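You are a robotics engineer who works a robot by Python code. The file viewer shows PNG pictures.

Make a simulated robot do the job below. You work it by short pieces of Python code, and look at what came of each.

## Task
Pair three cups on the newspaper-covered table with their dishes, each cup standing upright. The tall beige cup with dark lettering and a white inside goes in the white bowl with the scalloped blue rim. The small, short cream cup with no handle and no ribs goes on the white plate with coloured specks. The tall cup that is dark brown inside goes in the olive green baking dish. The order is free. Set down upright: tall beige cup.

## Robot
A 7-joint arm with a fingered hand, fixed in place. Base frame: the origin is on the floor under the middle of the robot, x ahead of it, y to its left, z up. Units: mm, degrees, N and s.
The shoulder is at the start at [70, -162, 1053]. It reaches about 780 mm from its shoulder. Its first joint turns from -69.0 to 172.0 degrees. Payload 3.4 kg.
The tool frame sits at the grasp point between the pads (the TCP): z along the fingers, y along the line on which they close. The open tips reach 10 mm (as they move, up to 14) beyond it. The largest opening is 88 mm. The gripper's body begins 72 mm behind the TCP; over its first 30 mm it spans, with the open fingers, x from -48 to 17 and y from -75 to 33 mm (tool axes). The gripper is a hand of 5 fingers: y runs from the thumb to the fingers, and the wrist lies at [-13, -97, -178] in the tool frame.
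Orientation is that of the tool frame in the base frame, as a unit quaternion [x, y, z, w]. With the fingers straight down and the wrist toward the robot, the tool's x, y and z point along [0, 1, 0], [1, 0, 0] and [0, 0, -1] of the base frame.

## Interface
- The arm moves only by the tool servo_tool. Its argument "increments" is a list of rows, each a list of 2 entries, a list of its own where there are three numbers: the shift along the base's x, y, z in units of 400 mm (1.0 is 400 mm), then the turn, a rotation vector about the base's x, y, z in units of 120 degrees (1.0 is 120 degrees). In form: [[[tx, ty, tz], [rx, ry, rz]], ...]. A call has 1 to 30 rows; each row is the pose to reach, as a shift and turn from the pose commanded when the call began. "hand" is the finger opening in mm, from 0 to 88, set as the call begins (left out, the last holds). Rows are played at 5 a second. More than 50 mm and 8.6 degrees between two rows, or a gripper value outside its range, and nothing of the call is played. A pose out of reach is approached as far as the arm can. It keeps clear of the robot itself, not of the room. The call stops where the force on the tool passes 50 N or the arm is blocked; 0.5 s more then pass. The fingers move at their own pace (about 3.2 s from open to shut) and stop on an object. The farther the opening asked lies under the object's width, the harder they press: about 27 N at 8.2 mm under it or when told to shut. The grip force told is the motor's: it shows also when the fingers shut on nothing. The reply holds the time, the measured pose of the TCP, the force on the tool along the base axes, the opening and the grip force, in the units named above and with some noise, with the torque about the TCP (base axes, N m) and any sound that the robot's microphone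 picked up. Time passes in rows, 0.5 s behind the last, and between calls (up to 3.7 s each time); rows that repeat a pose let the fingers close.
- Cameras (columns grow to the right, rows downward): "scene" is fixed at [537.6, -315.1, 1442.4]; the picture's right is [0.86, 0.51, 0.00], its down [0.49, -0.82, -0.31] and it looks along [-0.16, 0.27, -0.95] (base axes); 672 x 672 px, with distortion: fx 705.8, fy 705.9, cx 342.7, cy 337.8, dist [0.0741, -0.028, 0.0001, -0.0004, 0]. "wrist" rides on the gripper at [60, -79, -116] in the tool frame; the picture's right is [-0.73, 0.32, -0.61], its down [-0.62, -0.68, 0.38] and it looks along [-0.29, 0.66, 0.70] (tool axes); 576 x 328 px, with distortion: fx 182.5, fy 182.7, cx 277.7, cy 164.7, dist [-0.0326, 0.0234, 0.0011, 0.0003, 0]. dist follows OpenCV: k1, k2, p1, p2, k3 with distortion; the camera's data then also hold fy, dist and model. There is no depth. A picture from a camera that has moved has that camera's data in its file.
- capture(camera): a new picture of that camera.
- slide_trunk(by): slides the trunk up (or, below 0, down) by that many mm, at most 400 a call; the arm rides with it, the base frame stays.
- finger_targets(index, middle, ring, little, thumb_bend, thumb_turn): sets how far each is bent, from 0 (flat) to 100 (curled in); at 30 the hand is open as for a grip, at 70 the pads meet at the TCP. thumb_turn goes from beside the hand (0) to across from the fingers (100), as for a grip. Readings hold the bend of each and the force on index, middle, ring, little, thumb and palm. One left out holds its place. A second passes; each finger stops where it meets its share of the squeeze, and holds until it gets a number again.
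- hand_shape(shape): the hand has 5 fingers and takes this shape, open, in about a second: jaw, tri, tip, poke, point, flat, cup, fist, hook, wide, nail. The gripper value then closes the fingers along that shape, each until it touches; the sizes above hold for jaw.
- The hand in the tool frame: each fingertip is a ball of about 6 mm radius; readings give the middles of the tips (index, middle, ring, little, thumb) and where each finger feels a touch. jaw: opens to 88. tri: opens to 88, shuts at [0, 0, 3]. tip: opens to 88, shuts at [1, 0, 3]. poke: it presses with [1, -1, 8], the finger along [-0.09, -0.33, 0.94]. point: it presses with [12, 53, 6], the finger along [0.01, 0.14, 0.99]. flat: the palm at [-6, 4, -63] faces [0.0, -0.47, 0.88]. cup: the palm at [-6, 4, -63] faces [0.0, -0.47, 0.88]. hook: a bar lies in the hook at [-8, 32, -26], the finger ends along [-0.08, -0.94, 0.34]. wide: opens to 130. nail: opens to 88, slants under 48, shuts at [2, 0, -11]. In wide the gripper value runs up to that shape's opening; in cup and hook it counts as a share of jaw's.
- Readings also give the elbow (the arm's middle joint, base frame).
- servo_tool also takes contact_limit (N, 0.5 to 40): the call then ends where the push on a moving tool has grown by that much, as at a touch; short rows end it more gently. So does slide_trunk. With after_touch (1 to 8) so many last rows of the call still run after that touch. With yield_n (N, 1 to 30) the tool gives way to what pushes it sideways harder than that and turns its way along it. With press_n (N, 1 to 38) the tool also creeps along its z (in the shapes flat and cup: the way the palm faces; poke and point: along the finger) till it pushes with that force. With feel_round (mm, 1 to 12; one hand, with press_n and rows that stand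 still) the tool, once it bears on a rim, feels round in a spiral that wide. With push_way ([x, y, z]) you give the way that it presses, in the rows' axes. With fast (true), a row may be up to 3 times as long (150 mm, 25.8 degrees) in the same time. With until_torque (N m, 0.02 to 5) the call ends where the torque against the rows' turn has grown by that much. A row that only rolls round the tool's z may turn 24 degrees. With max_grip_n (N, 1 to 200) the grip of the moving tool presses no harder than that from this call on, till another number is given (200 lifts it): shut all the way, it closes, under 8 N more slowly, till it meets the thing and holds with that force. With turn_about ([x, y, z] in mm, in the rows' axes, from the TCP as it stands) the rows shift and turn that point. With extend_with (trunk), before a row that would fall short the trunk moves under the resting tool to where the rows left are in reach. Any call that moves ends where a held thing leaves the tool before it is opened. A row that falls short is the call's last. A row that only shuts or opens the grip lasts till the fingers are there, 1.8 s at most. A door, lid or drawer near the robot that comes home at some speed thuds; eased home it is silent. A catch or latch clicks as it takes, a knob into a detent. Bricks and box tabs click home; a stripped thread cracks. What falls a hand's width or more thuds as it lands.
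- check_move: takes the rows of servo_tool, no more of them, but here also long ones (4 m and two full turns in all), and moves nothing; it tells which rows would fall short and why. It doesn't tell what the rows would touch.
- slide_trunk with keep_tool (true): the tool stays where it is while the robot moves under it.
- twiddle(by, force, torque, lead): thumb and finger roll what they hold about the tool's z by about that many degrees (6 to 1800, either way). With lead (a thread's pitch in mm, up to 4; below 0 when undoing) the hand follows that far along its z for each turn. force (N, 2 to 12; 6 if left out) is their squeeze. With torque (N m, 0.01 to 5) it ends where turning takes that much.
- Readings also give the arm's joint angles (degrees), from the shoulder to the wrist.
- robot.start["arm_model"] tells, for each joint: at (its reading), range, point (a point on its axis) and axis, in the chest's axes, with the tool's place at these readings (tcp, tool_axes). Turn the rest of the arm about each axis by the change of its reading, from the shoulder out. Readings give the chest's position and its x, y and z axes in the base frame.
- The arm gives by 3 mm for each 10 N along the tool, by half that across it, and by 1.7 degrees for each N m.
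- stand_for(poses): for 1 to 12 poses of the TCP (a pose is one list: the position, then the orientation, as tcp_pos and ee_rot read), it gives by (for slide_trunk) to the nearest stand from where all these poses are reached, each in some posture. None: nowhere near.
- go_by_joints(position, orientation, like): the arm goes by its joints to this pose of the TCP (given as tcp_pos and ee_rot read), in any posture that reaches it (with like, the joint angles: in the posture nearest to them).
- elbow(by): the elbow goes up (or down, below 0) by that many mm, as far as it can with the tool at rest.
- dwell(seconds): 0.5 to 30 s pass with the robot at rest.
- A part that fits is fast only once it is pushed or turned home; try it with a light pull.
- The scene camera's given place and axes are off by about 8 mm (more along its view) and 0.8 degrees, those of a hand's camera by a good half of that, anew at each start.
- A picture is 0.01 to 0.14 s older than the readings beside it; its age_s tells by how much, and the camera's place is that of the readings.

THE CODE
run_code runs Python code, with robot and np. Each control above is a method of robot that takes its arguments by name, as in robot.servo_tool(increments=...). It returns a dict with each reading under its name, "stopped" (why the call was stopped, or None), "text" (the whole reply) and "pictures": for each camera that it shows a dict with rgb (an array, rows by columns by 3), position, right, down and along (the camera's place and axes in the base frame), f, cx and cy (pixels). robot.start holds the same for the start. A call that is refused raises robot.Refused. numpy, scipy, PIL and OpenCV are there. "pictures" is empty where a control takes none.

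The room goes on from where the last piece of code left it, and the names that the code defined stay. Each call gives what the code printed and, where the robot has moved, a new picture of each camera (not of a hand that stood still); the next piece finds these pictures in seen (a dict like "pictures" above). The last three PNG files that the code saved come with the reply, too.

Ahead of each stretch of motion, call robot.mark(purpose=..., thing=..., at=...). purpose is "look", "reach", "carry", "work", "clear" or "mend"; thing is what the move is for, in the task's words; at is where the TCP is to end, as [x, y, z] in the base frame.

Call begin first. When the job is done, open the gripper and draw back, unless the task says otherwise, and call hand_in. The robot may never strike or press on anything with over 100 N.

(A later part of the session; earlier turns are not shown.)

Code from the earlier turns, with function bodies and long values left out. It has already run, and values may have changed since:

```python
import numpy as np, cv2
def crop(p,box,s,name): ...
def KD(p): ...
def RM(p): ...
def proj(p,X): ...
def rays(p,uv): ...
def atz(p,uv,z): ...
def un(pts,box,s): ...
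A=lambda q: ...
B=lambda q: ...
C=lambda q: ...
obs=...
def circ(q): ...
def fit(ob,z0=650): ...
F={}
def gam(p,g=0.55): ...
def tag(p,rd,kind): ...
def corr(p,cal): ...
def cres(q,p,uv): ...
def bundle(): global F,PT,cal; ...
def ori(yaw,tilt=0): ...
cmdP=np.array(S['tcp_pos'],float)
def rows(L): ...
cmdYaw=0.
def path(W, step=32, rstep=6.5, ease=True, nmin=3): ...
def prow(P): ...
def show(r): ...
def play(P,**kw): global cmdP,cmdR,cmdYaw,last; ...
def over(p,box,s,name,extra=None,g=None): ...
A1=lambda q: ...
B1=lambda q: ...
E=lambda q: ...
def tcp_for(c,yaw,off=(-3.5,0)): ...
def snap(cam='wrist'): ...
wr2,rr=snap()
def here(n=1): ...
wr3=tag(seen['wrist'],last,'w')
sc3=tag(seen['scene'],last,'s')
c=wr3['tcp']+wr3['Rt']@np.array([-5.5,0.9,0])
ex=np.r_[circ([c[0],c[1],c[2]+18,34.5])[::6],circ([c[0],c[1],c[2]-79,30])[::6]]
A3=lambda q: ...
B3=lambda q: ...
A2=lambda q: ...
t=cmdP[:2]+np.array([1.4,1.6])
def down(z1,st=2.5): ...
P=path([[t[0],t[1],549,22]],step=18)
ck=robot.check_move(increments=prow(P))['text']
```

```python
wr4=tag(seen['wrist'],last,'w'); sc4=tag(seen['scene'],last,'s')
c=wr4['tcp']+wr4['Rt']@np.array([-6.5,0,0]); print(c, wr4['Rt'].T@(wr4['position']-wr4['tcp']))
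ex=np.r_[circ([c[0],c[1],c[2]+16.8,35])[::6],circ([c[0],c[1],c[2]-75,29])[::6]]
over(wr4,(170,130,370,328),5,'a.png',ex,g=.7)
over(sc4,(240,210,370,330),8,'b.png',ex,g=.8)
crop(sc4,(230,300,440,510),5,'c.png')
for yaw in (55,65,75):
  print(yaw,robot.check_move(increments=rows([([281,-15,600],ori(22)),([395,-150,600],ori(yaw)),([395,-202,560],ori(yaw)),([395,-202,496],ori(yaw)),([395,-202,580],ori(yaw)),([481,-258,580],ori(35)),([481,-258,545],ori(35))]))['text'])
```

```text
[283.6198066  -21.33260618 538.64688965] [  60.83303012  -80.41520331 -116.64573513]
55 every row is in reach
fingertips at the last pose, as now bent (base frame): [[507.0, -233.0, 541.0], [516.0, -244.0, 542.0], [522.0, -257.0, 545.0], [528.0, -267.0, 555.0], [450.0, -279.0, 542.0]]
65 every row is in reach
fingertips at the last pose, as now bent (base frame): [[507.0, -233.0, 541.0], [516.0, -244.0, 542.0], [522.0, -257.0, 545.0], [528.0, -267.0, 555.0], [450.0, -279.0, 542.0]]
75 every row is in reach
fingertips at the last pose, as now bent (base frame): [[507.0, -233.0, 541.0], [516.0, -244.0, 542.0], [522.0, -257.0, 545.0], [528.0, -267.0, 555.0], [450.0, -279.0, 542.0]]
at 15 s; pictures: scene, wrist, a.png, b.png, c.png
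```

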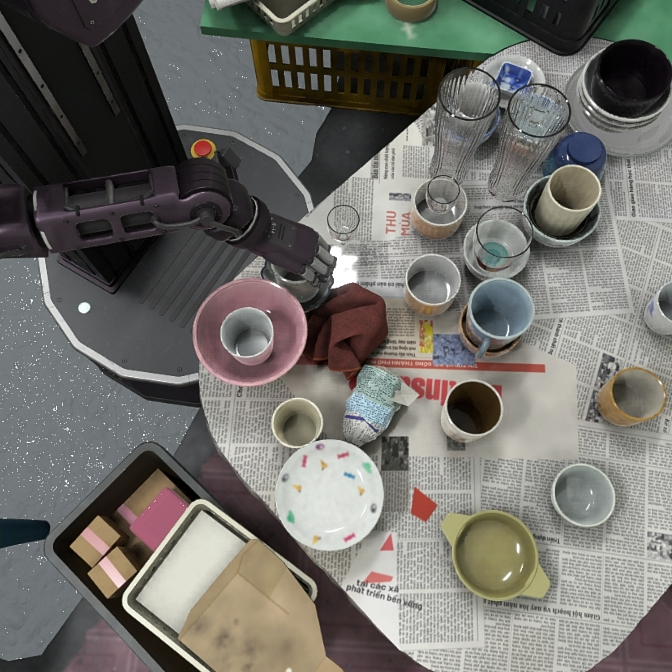

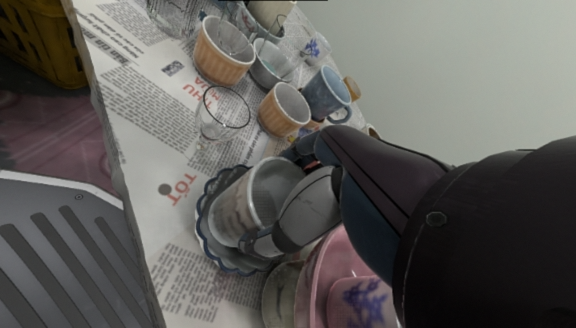

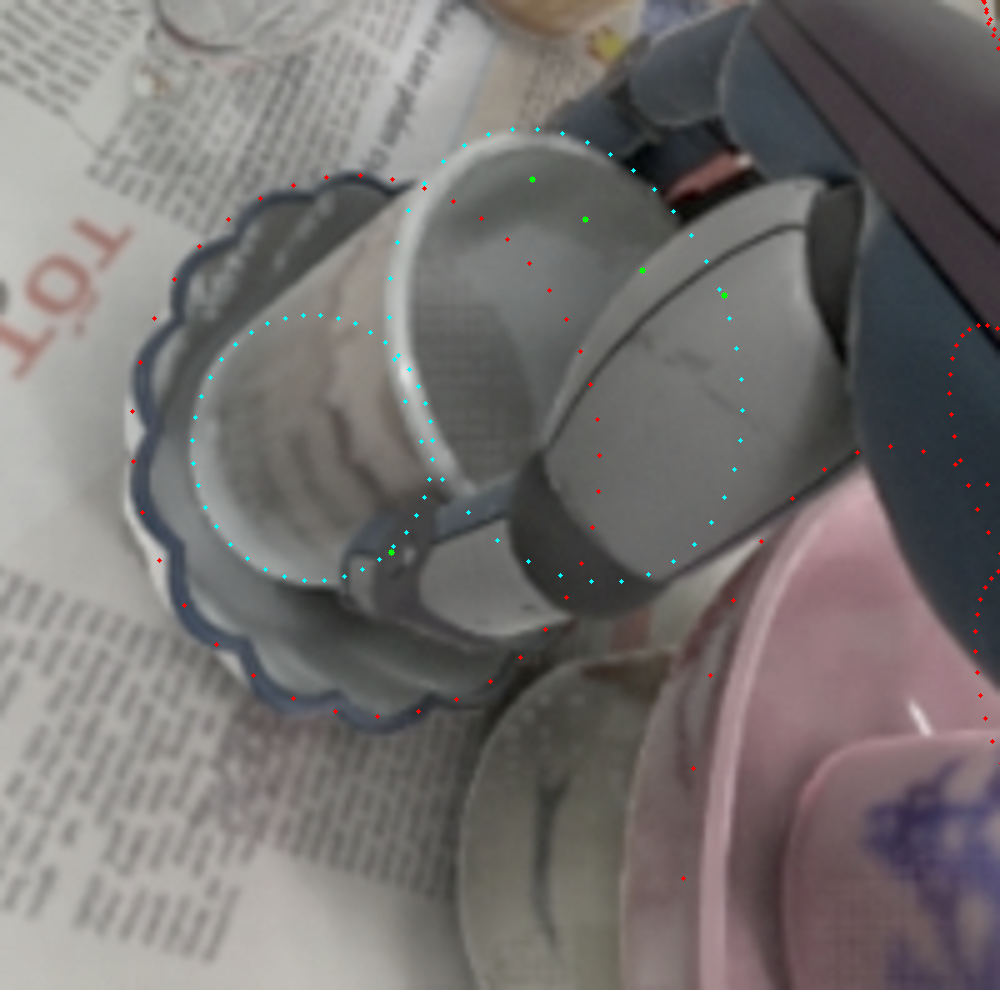

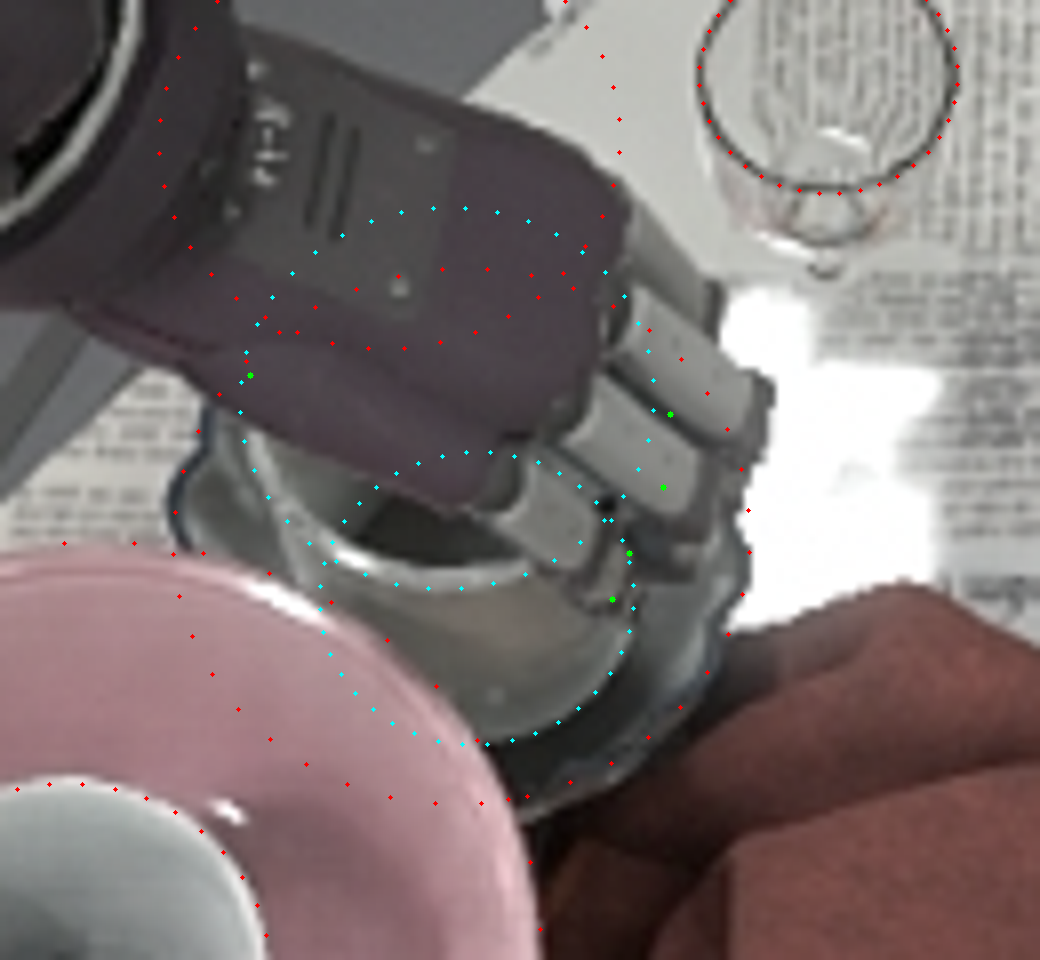

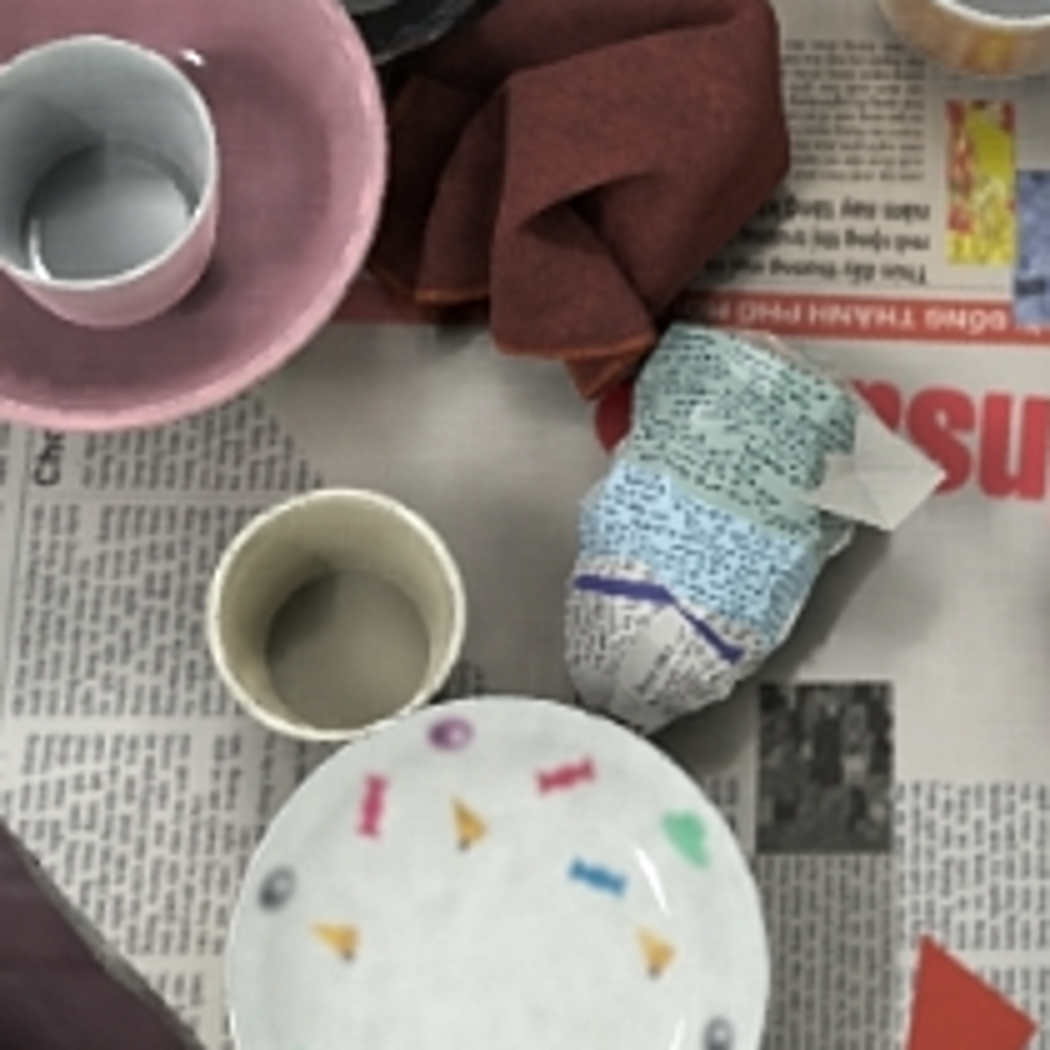

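```python
F.pop('held'); heldobs=obs.pop('held')
print('bundle edge',atz(corr(sc4,cal),un([(565,650),(580,505),(635,400),(665,328),(620,600),(720,420)],(230,300),5),485).round(0))
robot.mark(purpose='clear',thing='tall beige cup',at=[float(cmdP[0]),float(cmdP[1]),590])
P=here(1); P[0,2]-=1.2
r=play(P,hand=88)
g=tcp_for(F['cream'],80,off=(-5,0)); print(g)
x,y=cmdP[:2]
P=path([[x,y,585,22],[x+15,y-6,612,28],[365,-70,622,52],[391,-150,615,72],[g[0],g[1],600,80]],step=30)
print(P.round(0))
ck=robot.check_move(increments=prow(P))['text']; print(ck)
if ck.startswith('every row') and r['gripper_width']>84:
    robot.mark(purpose='reach',thing='small cream cup',at=[float(g[0]),float(g[1]),495])
    r=play(P)
```

```text
bundle edge [[ 452. -177.  485.]
 [ 435. -140.  485.]
 [ 433. -107.  485.]
 [ 429.  -85.  485.]
 [ 458. -157.  485.]
 [ 456. -100.  485.]]
time: 15.6
tcp_pos: [281.8, -14.7, 536.3]
ee_rot: [0.56, 0.828, -0.002, 0.003]
wrist_force: [-0.3, 0.3, 0.4]
ft_torque: [-0.03, -0.02, 0.01]
gripper_width: 65.8
grip_force: 0.1
shape: jaw
bend: [40.0, 39.0, 43.0, 46.0, 41.0, 99.0]
finger forces: [0.0, 0.0, 0.0, 0.0, 0.1, 0.0]
fingertips: [[4.4, 38.2, 1.9], [-8.8, 39.6, 3.6], [-23.7, 35.5, 0.2], [-35.1, 35.1, -11.0], [-0.3, -40.1, 2.5]]
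joint angles: [-16.4, 18.5, -41.4, 110.8, -15.1, -52.6, 28.8]
elbow: [6.4, -242.2, 762.5]
joints allow a turn about the tool's z of: [20.0, -270.0]
trunk travel left (down, up): [-539.0, 401.0]
chest position: [5.8, -0.0, 1054.1]
chest axes: [[1.0, 0.0, -0.0057], [0.0, 1.0, 0.0], [0.0057, 0.0, 1.0]]
[ 392.6838774 -202.4468469]
[[ 281.  -15.  547.   22.]
 [ 281.  -15.  566.   22.]
 [ 283.  -16.  594.   23.]
 [ 298.  -22.  613.   29.]
 [ 317.  -32.  617.   35.]
 [ 336.  -43.  620.   41.]
 [ 354.  -58.  622.   47.]
 [ 367.  -74.  622.   53.]
 [ 377.  -95.  621.   60.]
 [ 386. -120.  619.   66.]
 [ 391. -148.  615.   72.]
 [ 392. -175.  609.   76.]
 [ 393. -193.  603.   79.]
 [ 393. -202.  600.   80.]]
every row is in reach
fingertips at the last pose, as now bent (base frame): [[395.0, -161.0, 596.0], [409.0, -162.0, 597.0], [422.0, -169.0, 600.0], [434.0, -172.0, 611.0], [385.0, -243.0, 597.0]]
at 16 s; pictures: scene, wrist
```

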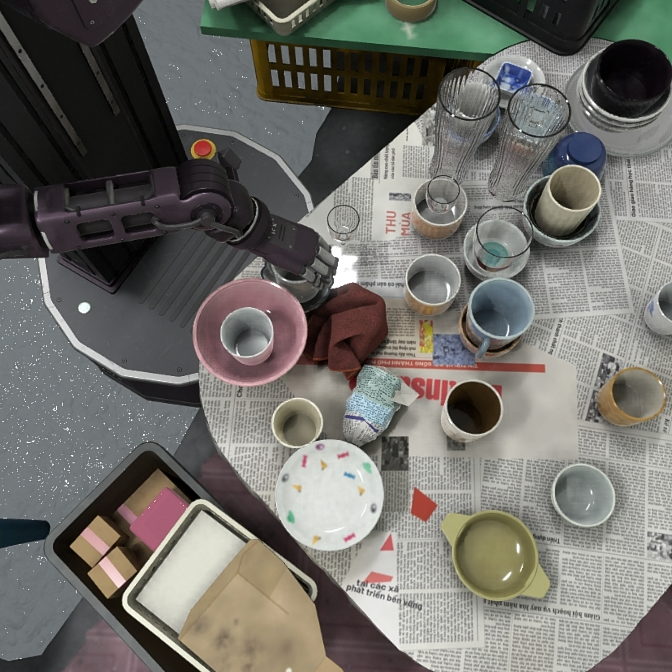

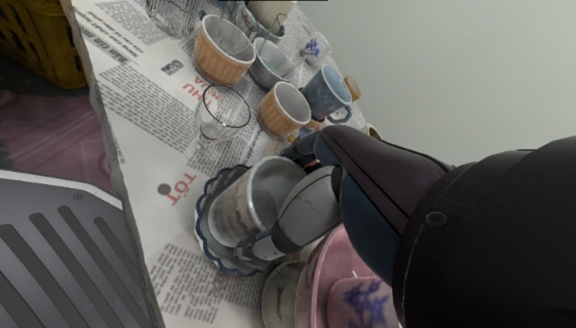

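```python
g=tcp_for(F['cream'],84,off=(-5,0)); print(g)
x,y,z=cmdP
P=path([[x,y,585,22],[x+15,y-6,612,28],[365,-70,622,54],[391,-150,615,75],[g[0],g[1],600,84]],step=30)
P=np.r_[[[x,y,z+1,22],[x,y,z+4,22]],P]
ck=robot.check_move(increments=prow(P))['text']; print(ck)
if ck.startswith('every row'):
    robot.mark(purpose='reach',thing='small cream cup',at=[float(g[0]),float(g[1]),495])
    r=play(P,hand=88)
    wr5,_=snap(); sc5,_=snap('scene')
    over(wr5,(120,100,400,328),4,'a.png',g=.8)
    over(sc5,(230,210,380,340),7,'b.png')
```

```text
[ 392.63530669 -202.79244547]
every row is in reach
fingertips at the last pose, as now bent (base frame): [[392.0, -153.0, 597.0], [406.0, -155.0, 597.0], [420.0, -156.0, 600.0], [433.0, -161.0, 615.0], [387.0, -253.0, 598.0]]
time: 19.6
tcp_pos: [391.6, -202.9, 598.5]
ee_rot: [0.055, 0.998, 0.004, 0.002]
wrist_force: [-0.6, 0.4, 0.3]
ft_torque: [0.0, 0.0, 0.02]
gripper_width: 88.2
grip_force: 0.0
shape: jaw
bend: [30.0, 30.0, 30.0, 30.0, 29.0, 97.0]
finger forces: [0.0, 0.0, 0.1, 0.0, 0.0, 0.0]
fingertips: [[5.2, 50.0, 1.8], [-9.3, 49.5, 2.8], [-23.2, 50.8, -0.3], [-37.0, 48.1, -16.6], [0.5, -51.1, 1.4]]
joint angles: [21.0, 53.0, -47.0, 90.4, 91.2, -55.5, -73.0]
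elbow: [160.8, -396.4, 871.8]
joints allow a turn about the tool's z of: [140.0, -160.0]
trunk travel left (down, up): [-539.0, 401.0]
chest position: [6.2, -0.5, 1054.1]
chest axes: [[1.0, 0.0001, -0.0061], [-0.0001, 1.0, 0.0005], [0.0061, -0.0005, 1.0]]
at 20 s; pictures: scene, wrist, a.png, b.png
```

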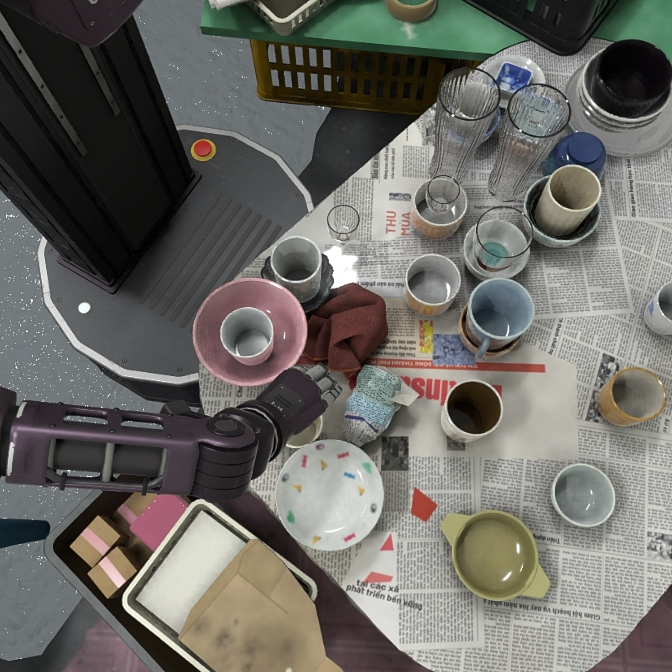

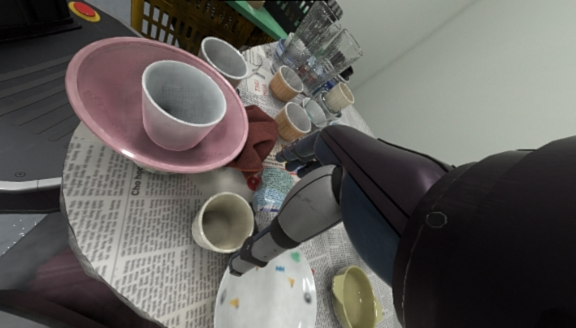

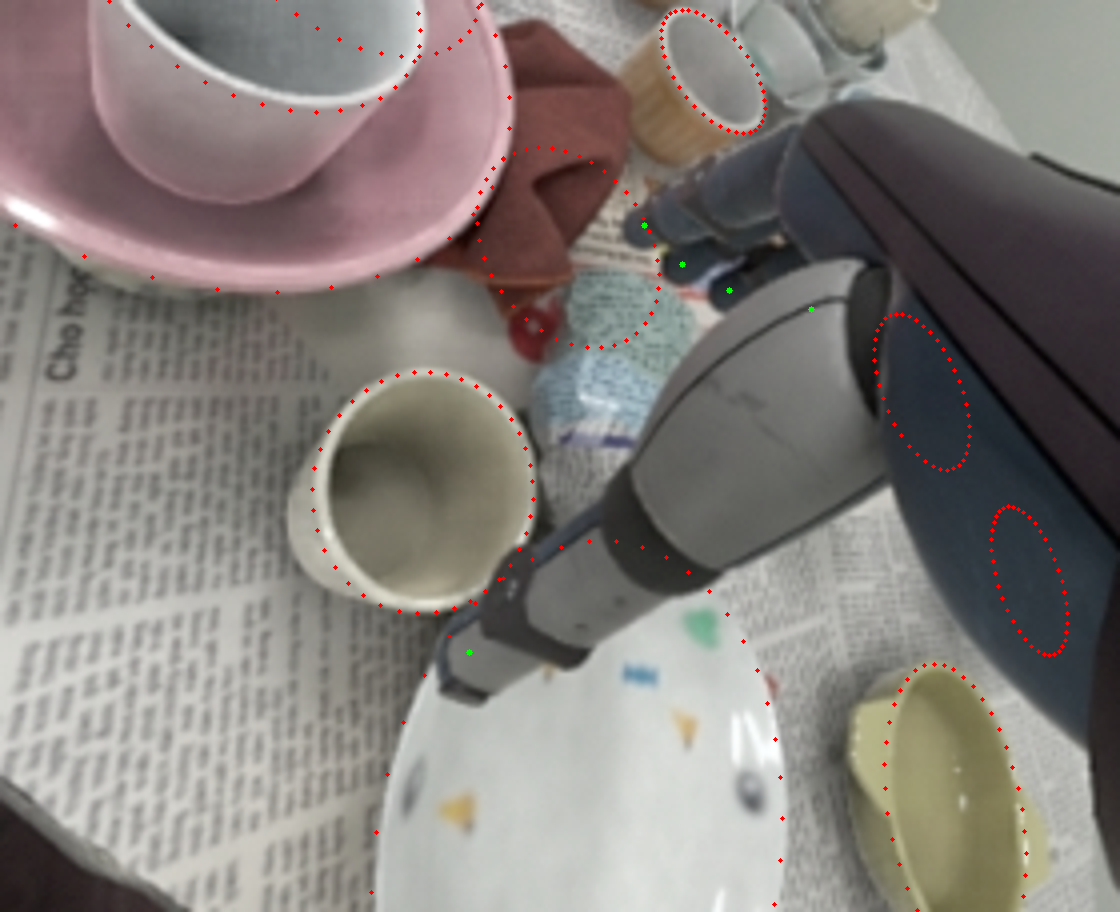

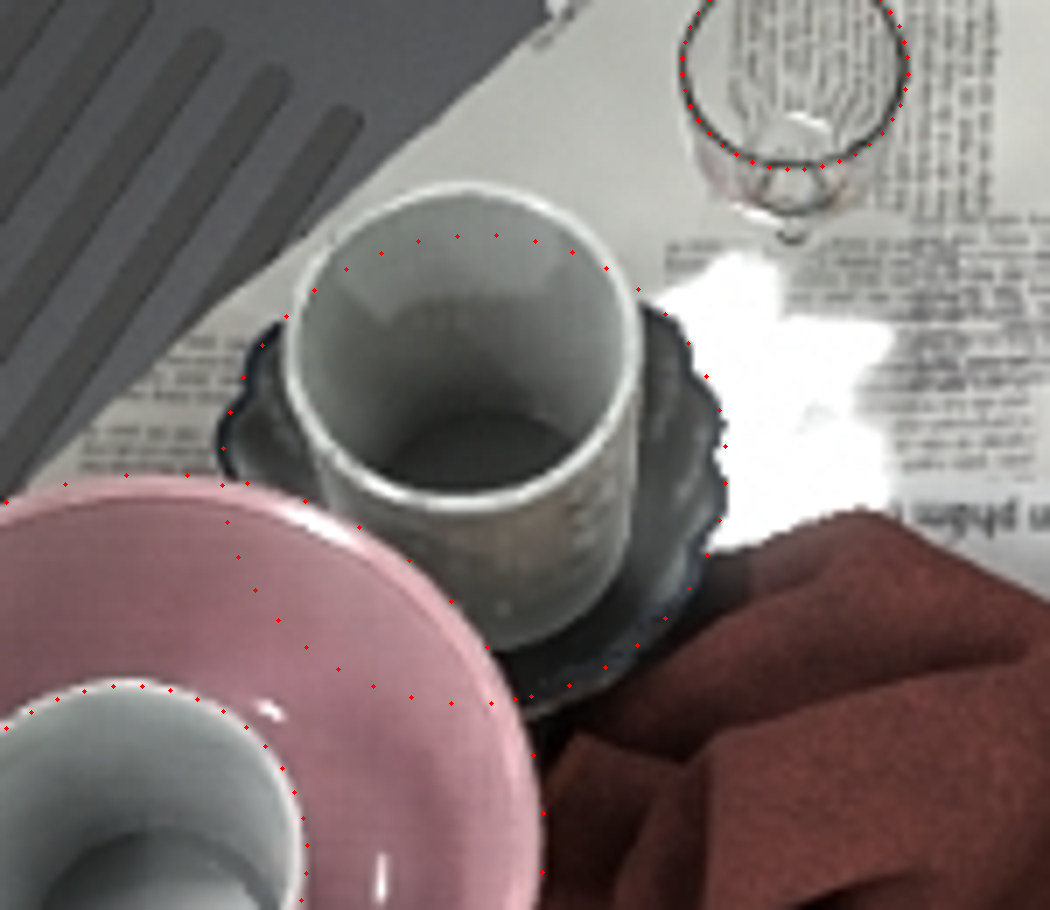

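```python
F.pop('beige'); beigeobs=obs.pop('beige')
def tri(ob):
    M=np.zeros((3,3)); b=np.zeros(3)
    for p,uv in ob:
        q=corr(p,cal); d=rays(q,uv)[0]; N=np.eye(3)-np.outer(d,d); M+=N; b+=N@q['position']
    return np.linalg.solve(M,b)
print('bundle stripe',tri([(sc4,un([(578,583)],(230,300),5)),(wr5,un([(560,438)],(120,100),4))]).round(0))
def trunk(by,**kw):
    global cmdP,last
    r=robot.slide_trunk(by=by,**kw); last=r; show(r)
    if r['stopped'] is None: cmdP=cmdP+np.array([0,0,by])
    else: cmdP=np.array(r['tcp_pos'],float)
    return r
robot.mark(purpose='reach',thing='small cream cup',at=[float(cmdP[0]),float(cmdP[1]),495])
r=trunk(-104)
wr6,_=snap(); over(wr6,(130,70,400,328),4,'a.png',g=.8)
```

```text
bundle stripe [ 445. -158.  485.]
time: 21.5
tcp_pos: [391.9, -202.2, 495.1]
ee_rot: [0.056, 0.998, 0.003, 0.002]
wrist_force: [-0.6, 0.5, -0.4]
ft_torque: [-0.03, -0.01, 0.0]
gripper_width: 88.2
grip_force: 0.1
shape: jaw
bend: [30.0, 30.0, 30.0, 30.0, 29.0, 97.0]
finger forces: [0.1, 0.1, 0.0, 0.0, 0.0, 0.0]
fingertips: [[5.2, 50.0, 1.8], [-9.3, 49.5, 2.8], [-23.2, 50.8, -0.3], [-37.0, 48.1, -16.6], [0.5, -51.1, 1.4]]
joint angles: [21.4, 52.9, -47.4, 90.4, 91.0, -55.3, -72.7]
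elbow: [163.9, -394.1, 766.9]
trunk travel left (down, up): [-435.0, 505.0]
chest position: [6.6, -0.5, 951.2]
chest axes: [[1.0, 0.0001, -0.0062], [-0.0001, 1.0, 0.0005], [0.0062, -0.0005, 1.0]]
at 21 s; pictures: scene, wrist, a.png
```

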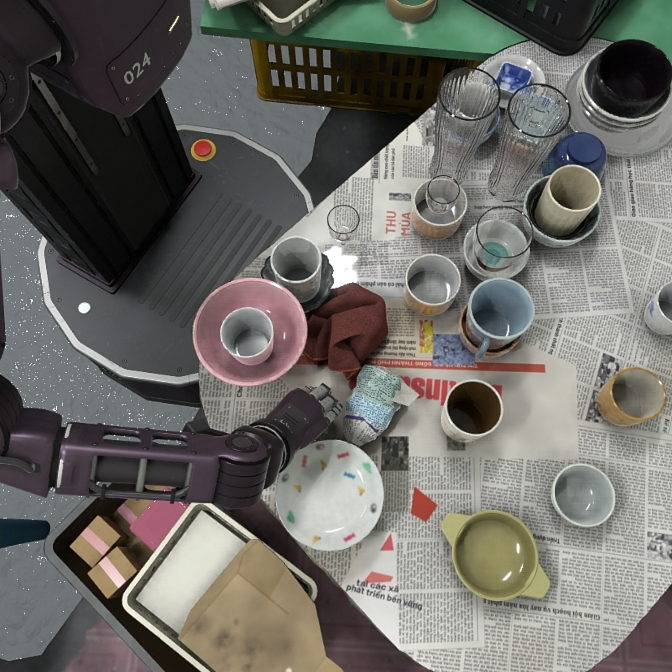

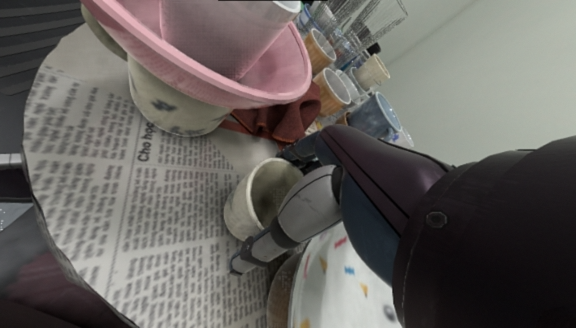

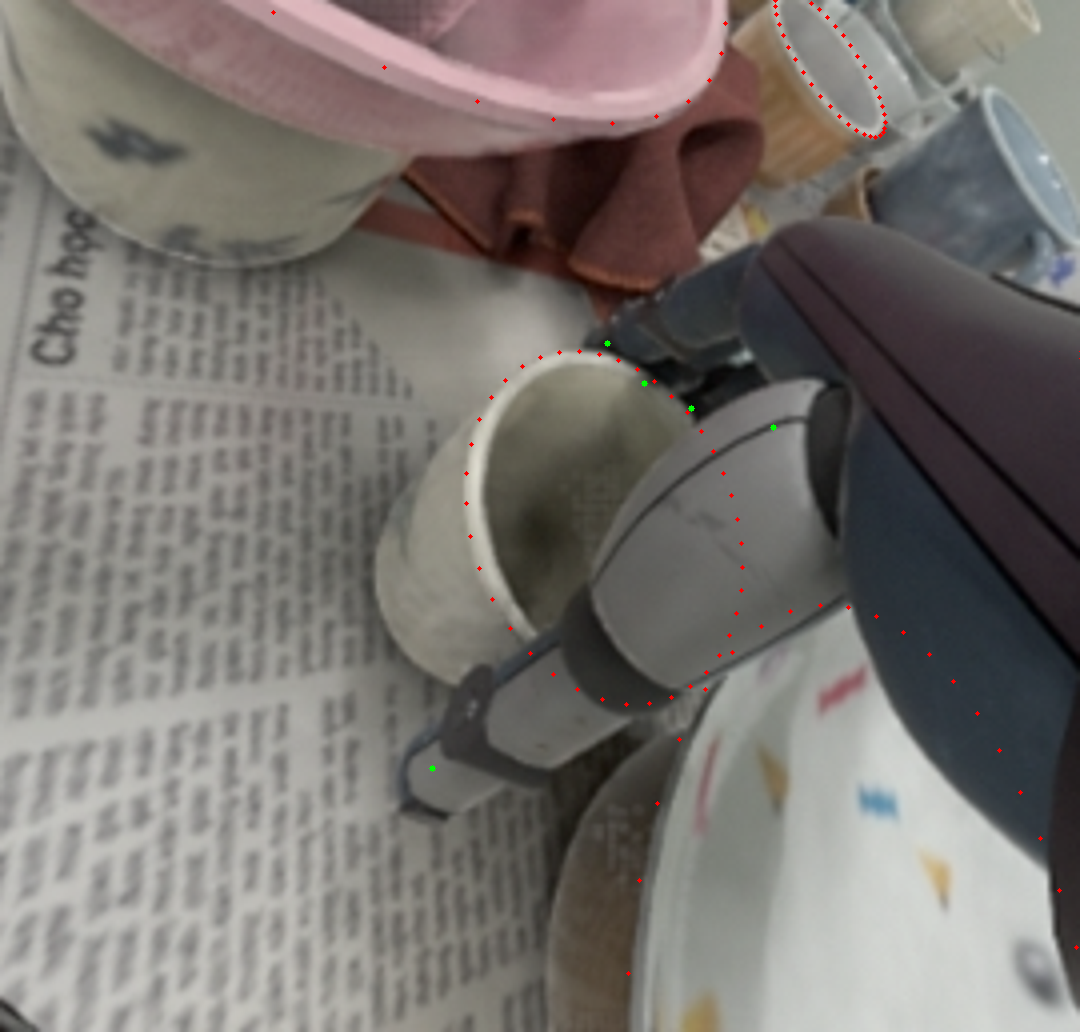

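```python
r=play(here(1),hand=52,max_grip_n=20)
wr7,_=snap(); over(wr7,(130,70,400,328),4,'a.png',g=.8)
```

```text
time: 22.8
tcp_pos: [392.8, -202.8, 494.1]
ee_rot: [0.056, 0.998, 0.003, 0.002]
wrist_force: [0.4, 0.2, 0.3]
mean force: [-0.01, -0.26, -0.16]
ft_torque: [0.0, -0.01, 0.02]
gripper_width: 53.6
grip_force: 8.7
shape: jaw
bend: [45.0, 43.0, 47.0, 50.0, 48.0, 99.0]
finger forces: [6.3, 4.6, 1.2, 0.0, 12.4, 0.1]
fingertips: [[5.8, 34.8, 2.7], [-8.5, 34.9, 2.7], [-22.7, 31.5, 0.0], [-35.5, 30.1, -10.3], [1.1, -32.0, 3.6]]
touch: [[3.9, 29.3, 3.0], [-9.0, 31.7, 2.6], [-20.3, 28.5, 0.4], -, [-0.5, -28.3, 2.0]]
joint angles: [21.4, 52.8, -47.4, 90.3, 91.0, -55.3, -72.8]
elbow: [163.9, -394.1, 766.9]
joints allow a turn about the tool's z of: [140.0, -160.0]
trunk travel left (down, up): [-435.0, 505.0]
chest position: [6.6, -0.6, 951.2]
chest axes: [[1.0, 0.0001, -0.0062], [-0.0001, 1.0, 0.0005], [0.0062, -0.0005, 1.0]]
at 23 s; pictures: scene, wrist, a.png
```

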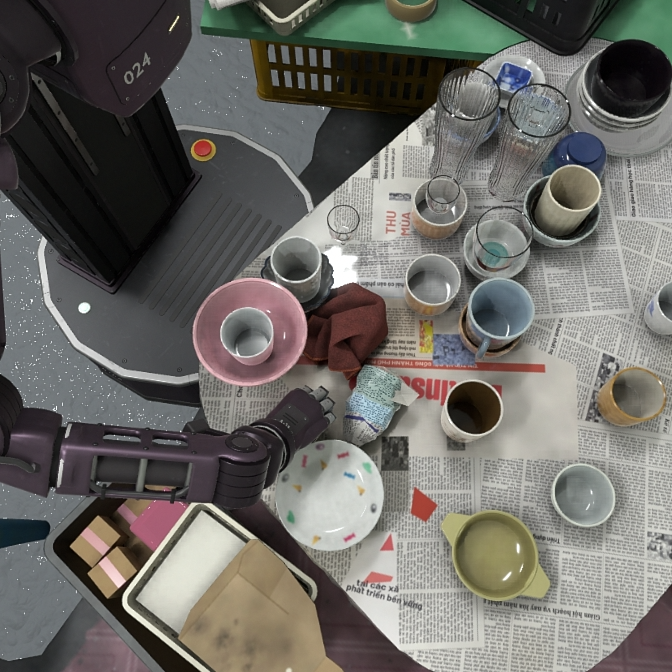

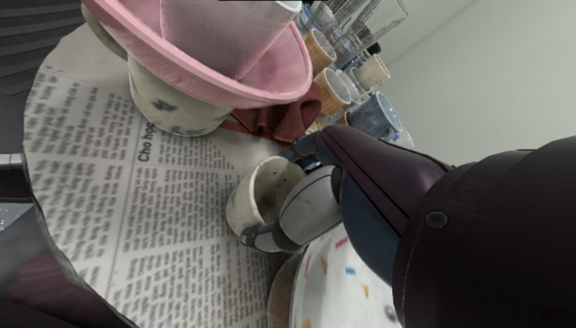

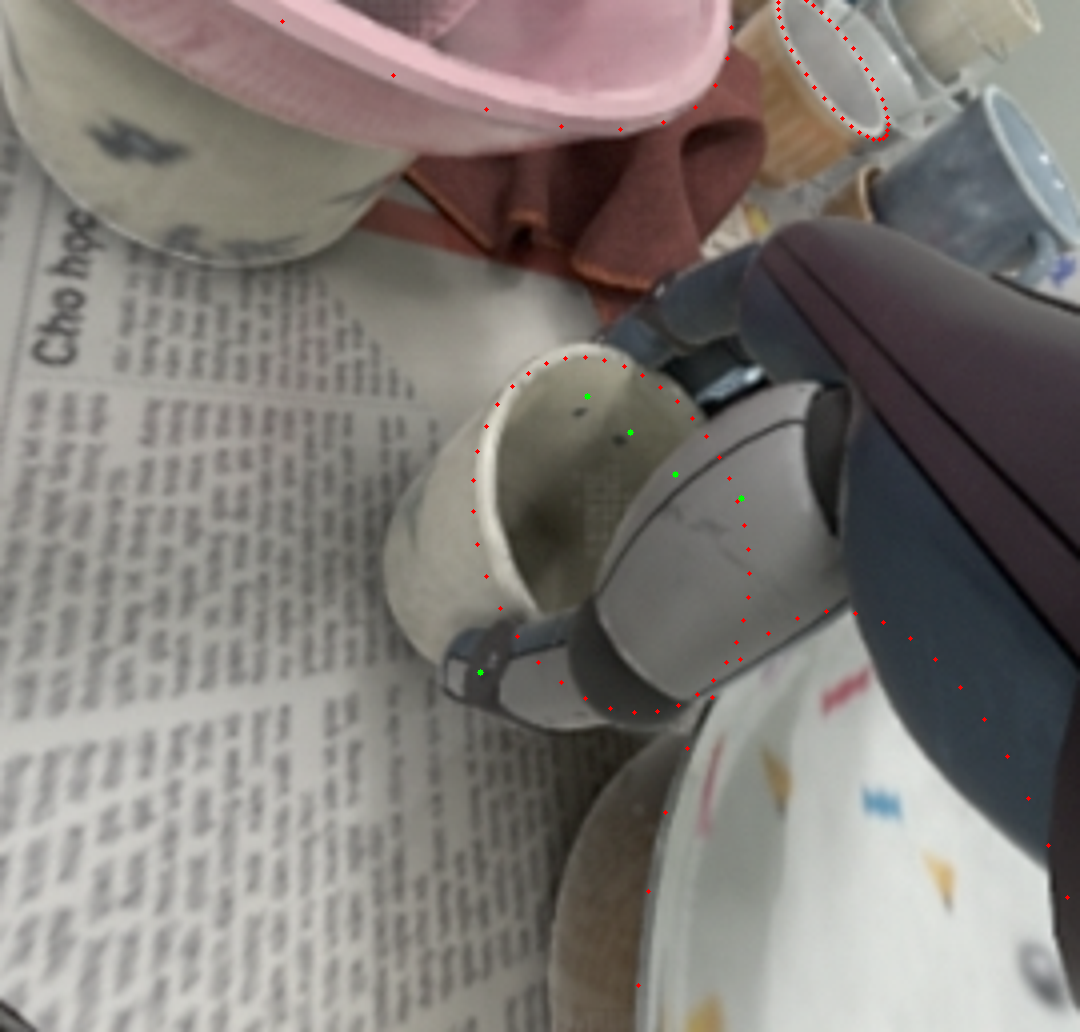

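```python
x,y,z=cmdP
t=tcp_for(F['plate'],62,off=(-6,1)); print(cmdP,t)
P=np.array([[x-3,y+2,z+1.5,84],[x-6,y+3.5,z+5,84],[x-6.5,y+3.5,z+16,84],[x-6,y+3,z+34,84],[x-5,y+2,z+55,84],[x-2,y,z+74,83],[x+10,y-8,z+86,80],[x+30,y-20,z+89,75],[x+52,y-34,z+87,70],[x+72,y-45,z+82,65],[t[0]-3,t[1]+2,z+75,63],[t[0],t[1],z+69,62],[t[0],t[1],z+65,62]])
ck=robot.check_move(increments=prow(P))['text']; print(ck)
if ck.startswith('every row'):
    robot.mark(purpose='carry',thing='small cream cup',at=[float(t[0]),float(t[1]),550])
    r=play(P,hand=46,max_grip_n=16)
    wr8,_=snap(); sc8,_=snap('scene')
    c=wr8['tcp']+wr8['Rt']@np.array([-6,1,0])
    ex=np.r_[circ([c[0],c[1],c[2]+16,33.8])[::6],circ([c[0],c[1],c[2]-45,26])[::6]]
    over(wr8,(130,100,400,328),4,'a.png',ex,g=.8); over(sc8,(250,400,410,560),6,'b.png',ex)
```

```text
[ 392.63530669 -202.79244547  496.        ] [ 476.90525357 -257.57703275]
every row is in reach
fingertips at the last pose, as now bent (base frame): [[486.0, -224.0, 557.0], [500.0, -230.0, 557.0], [511.0, -240.0, 560.0], [522.0, -248.0, 570.0], [460.0, -285.0, 557.0]]
time: 25.9
tcp_pos: [474.9, -256.8, 559.9]
ee_rot: [0.241, 0.971, 0.002, 0.004]
wrist_force: [0.2, 0.1, -0.9]
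ft_torque: [0.0, -0.01, 0.02]
gripper_width: 53.3
grip_force: 15.8
shape: jaw
bend: [45.0, 44.0, 47.0, 50.0, 47.0, 99.0]
finger forces: [8.4, 5.2, 1.6, 0.1, 15.0, 0.0]
fingertips: [[5.9, 33.3, 3.4], [-8.5, 34.9, 2.7], [-22.7, 31.5, 0.0], [-35.5, 30.1, -10.3], [0.0, -32.6, 3.0]]
touch: [[4.0, 30.3, 3.4], [-9.6, 30.6, 3.2], [-21.5, 27.9, 0.0], -, [-0.3, -28.0, 2.1]]
joint angles: [29.5, 54.7, -41.3, 84.5, 90.3, -56.4, -55.9]
elbow: [183.6, -404.7, 791.7]
joints allow a turn about the tool's z of: [90.0, -80.0]
trunk travel left (down, up): [-435.0, 505.0]
chest position: [6.7, -0.7, 951.2]
chest axes: [[1.0, 0.0001, -0.0063], [-0.0001, 1.0, 0.0006], [0.0063, -0.0006, 1.0]]
at 26 s; pictures: scene, wrist, a.png, b.png
```

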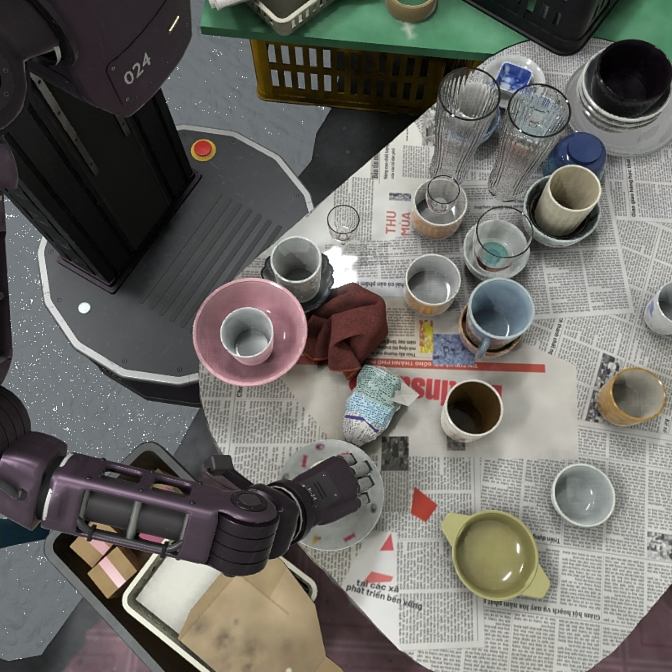

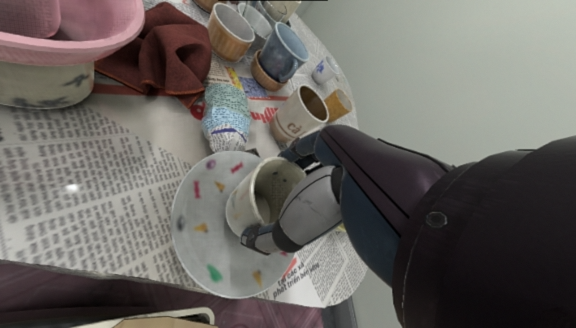

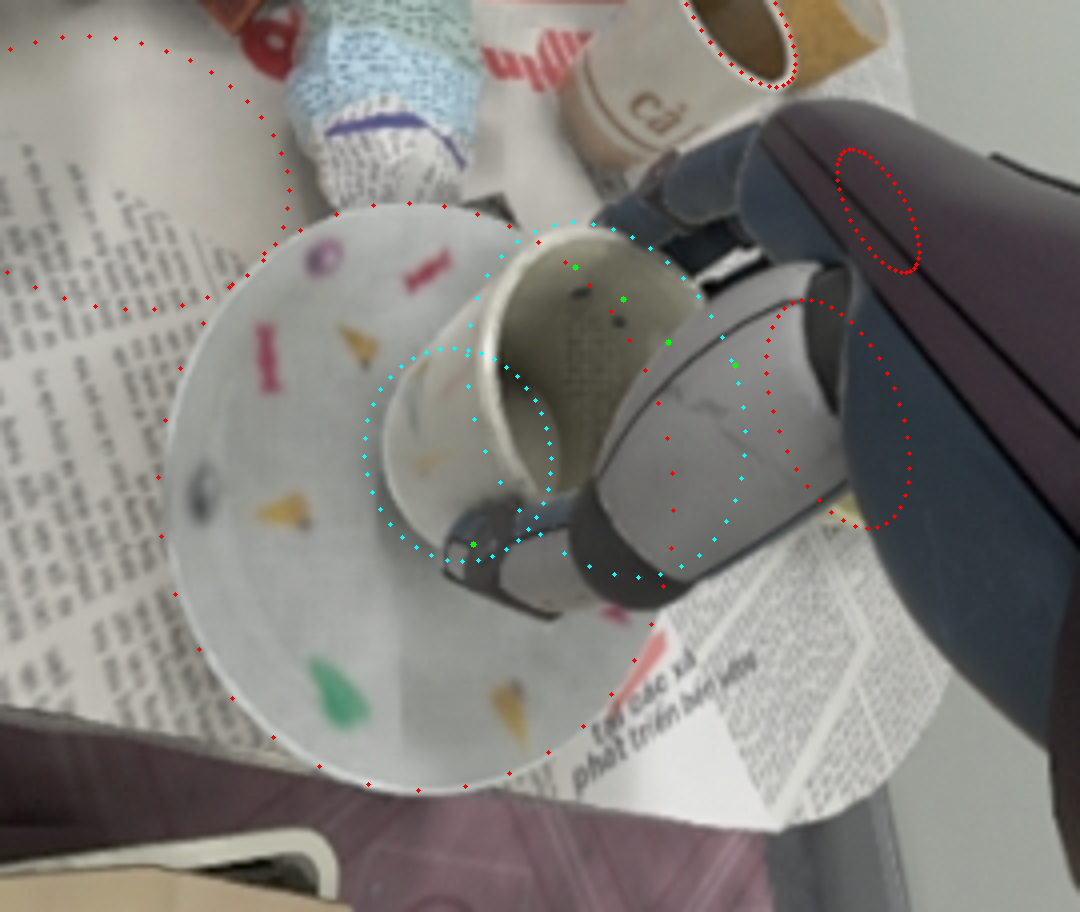

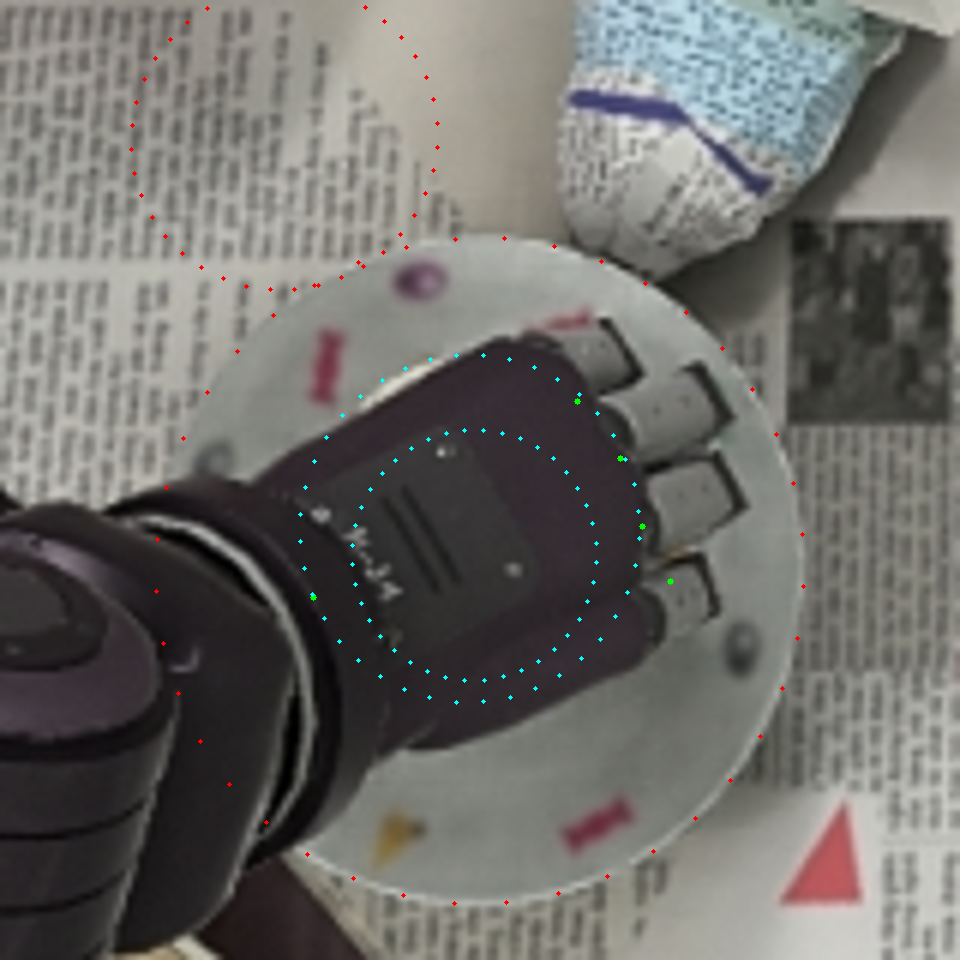

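```python
xy=cmdP[:2].copy()
r=play(down(541,1.8),contact_limit=2.0)
if r['stopped'] and 543<r['tcp_pos'][2]<556:
    cmdP[:2]=xy
    robot.mark(purpose='clear',thing='small cream cup',at=[float(cmdP[0]),float(cmdP[1]),595])
    P=here(3); P[:,2]-=0.8
    r=play(P,hand=88)
```

```text
time: 28.4
tcp_pos: [475.7, -257.4, 548.4]
ee_rot: [0.24, 0.971, 0.001, 0.004]
wrist_force: [0.8, -0.7, 0.8]
ft_torque: [0.02, -0.04, -0.04]
gripper_width: 53.3
grip_force: 15.9
shape: jaw
bend: [45.0, 44.0, 47.0, 50.0, 47.0, 99.0]
finger forces: [8.3, 5.2, 1.7, 0.0, 15.2, 0.1]
fingertips: [[5.9, 33.3, 3.4], [-8.5, 34.9, 2.7], [-22.7, 31.5, 0.0], [-35.5, 30.1, -10.3], [0.0, -31.3, 2.6]]
touch: [[3.3, 30.1, 2.9], [-9.2, 31.6, 3.1], [-21.3, 28.3, -0.2], -, [-0.2, -28.7, 2.2]]
joint angles: [28.8, 53.6, -41.4, 82.6, 90.4, -55.7, -57.7]
elbow: [185.2, -400.6, 787.7]
joints allow a turn about the tool's z of: [90.0, -70.0]
trunk travel left (down, up): [-436.0, 504.0]
chest position: [6.7, -0.6, 951.2]
chest axes: [[1.0, 0.0001, -0.0062], [-0.0001, 1.0, 0.0005], [0.0062, -0.0005, 1.0]]
stopped in row 10: the force on the tool changed by as much as was asked; the commanded pose now lies on the row's line, as far along as the tool got
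time: 30.1
tcp_pos: [476.9, -257.4, 547.6]
ee_rot: [0.24, 0.971, 0.001, 0.003]
wrist_force: [-0.1, 0.6, 0.9]
mean force: [-0.2, 0.38, 0.09]
ft_torque: [-0.01, -0.04, 0.01]
gripper_width: 88.1
grip_force: 0.2
shape: jaw
bend: [30.0, 30.0, 31.0, 33.0, 30.0, 97.0]
finger forces: [0.0, 0.0, 0.1, 0.1, 0.1, 0.0]
fingertips: [[4.4, 50.2, 2.0], [-8.8, 50.4, 3.2], [-23.5, 49.3, 0.5], [-35.9, 46.9, -16.7], [0.2, -49.4, 1.0]]
joint angles: [28.9, 53.5, -41.4, 82.3, 90.4, -55.8, -57.9]
elbow: [185.7, -399.3, 784.6]
joints allow a turn about the tool's z of: [90.0, -70.0]
trunk travel left (down, up): [-436.0, 504.0]
chest position: [6.7, -0.6, 951.2]
chest axes: [[1.0, 0.0001, -0.0062], [-0.0001, 1.0, 0.0005], [0.0062, -0.0005, 1.0]]
at 30 s; pictures: scene, wrist
```

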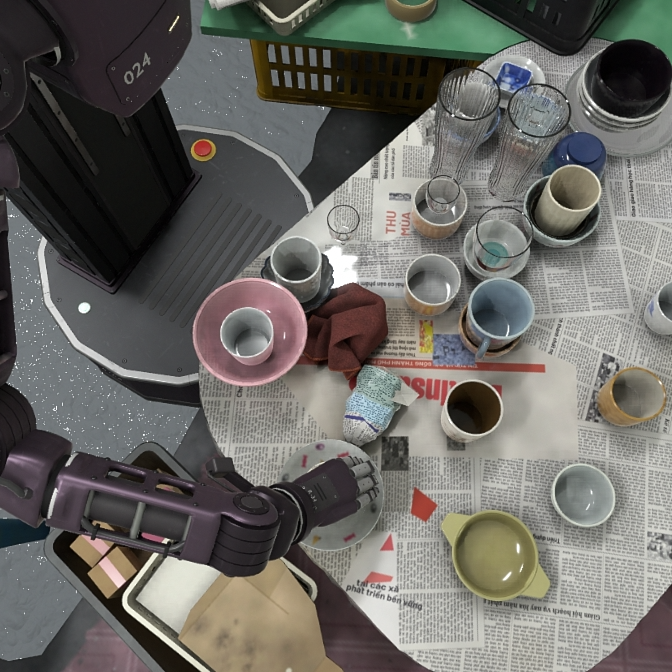

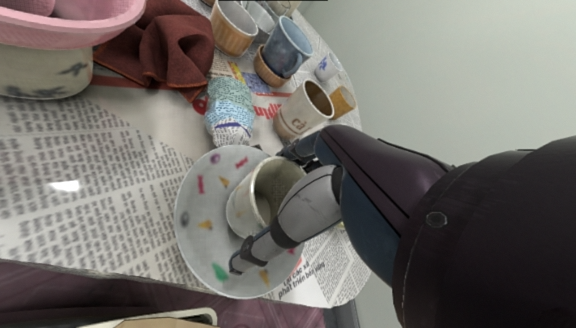

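```python
creamF=F.pop('cream'); creamobs=obs.pop('cream')
g=tcp_for(F['brown'],18,off=(-5.5,0)); print(g)
x,y,z=cmdP
P=path([[x,y,592,62],[x+14,y+22,612,56],[g[0]-20,g[1]-36,612,26],[g[0],g[1],602,18]],step=32)
print(P.round(0))
ck=robot.check_move(increments=prow(P))['text']; print(ck)
print(robot.check_move(increments=prow(np.r_[P,[[g[0],g[1],672,18],[701,-207,672,0],[701,-207,650,0]]]))['text'])
if ck.startswith('every row'):
    robot.mark(purpose='reach',thing='tall cup that is dark brown inside',at=[float(g[0]),float(g[1]),528])
    r=play(P)
    wr9,_=snap(); sc9,_=snap('scene')
    over(wr9,(130,100,400,328),4,'a.png',g=.8); over(sc9,(250,400,410,560),6,'b.png')
```

```text
[584.76375187 -68.25592308]
[[ 477. -258.  558.   62.]
 [ 477. -258.  578.   62.]
 [ 482. -250.  605.   60.]
 [ 497. -226.  612.   54.]
 [ 512. -200.  612.   47.]
 [ 526. -174.  612.   41.]
 [ 541. -147.  612.   35.]
 [ 556. -120.  612.   30.]
 [ 571.  -94.  611.   24.]
 [ 580.  -77.  605.   20.]
 [ 585.  -68.  602.   18.]]
every row is in reach
fingertips at the last pose, as now bent (base frame): [[630.0, -48.0, 600.0], [634.0, -61.0, 599.0], [639.0, -75.0, 602.0], [639.0, -87.0, 618.0], [536.0, -83.0, 601.0]]
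every row is in reach
fingertips at the last pose, as now bent (base frame): [[750.0, -202.0, 648.0], [750.0, -216.0, 647.0], [750.0, -230.0, 650.0], [747.0, -242.0, 666.0], [650.0, -206.0, 649.0]]
time: 32.7
tcp_pos: [582.7, -68.3, 600.8]
ee_rot: [0.588, 0.809, -0.001, 0.003]
wrist_force: [0.1, -0.4, 0.5]
ft_torque: [-0.02, 0.0, 0.03]
gripper_width: 88.1
grip_force: 0.0
shape: jaw
bend: [30.0, 30.0, 31.0, 33.0, 30.0, 97.0]
finger forces: [0.0, 0.1, 0.1, 0.0, 0.0, 0.0]
fingertips: [[4.4, 50.2, 2.0], [-8.8, 50.4, 3.2], [-23.5, 49.3, 0.5], [-35.9, 46.9, -16.7], [0.2, -49.4, 1.0]]
joint angles: [43.1, 23.8, -48.1, 86.6, 30.0, -67.3, 25.6]
elbow: [283.2, -266.2, 748.7]
joints allow a turn about the tool's z of: [30.0, -80.0]
trunk travel left (down, up): [-436.0, 504.0]
chest position: [7.0, -0.1, 951.2]
chest axes: [[1.0, 0.0, -0.0066], [0.0, 1.0, 0.0], [0.0066, 0.0, 1.0]]
at 33 s; pictures: scene, wrist, a.png, b.png
```

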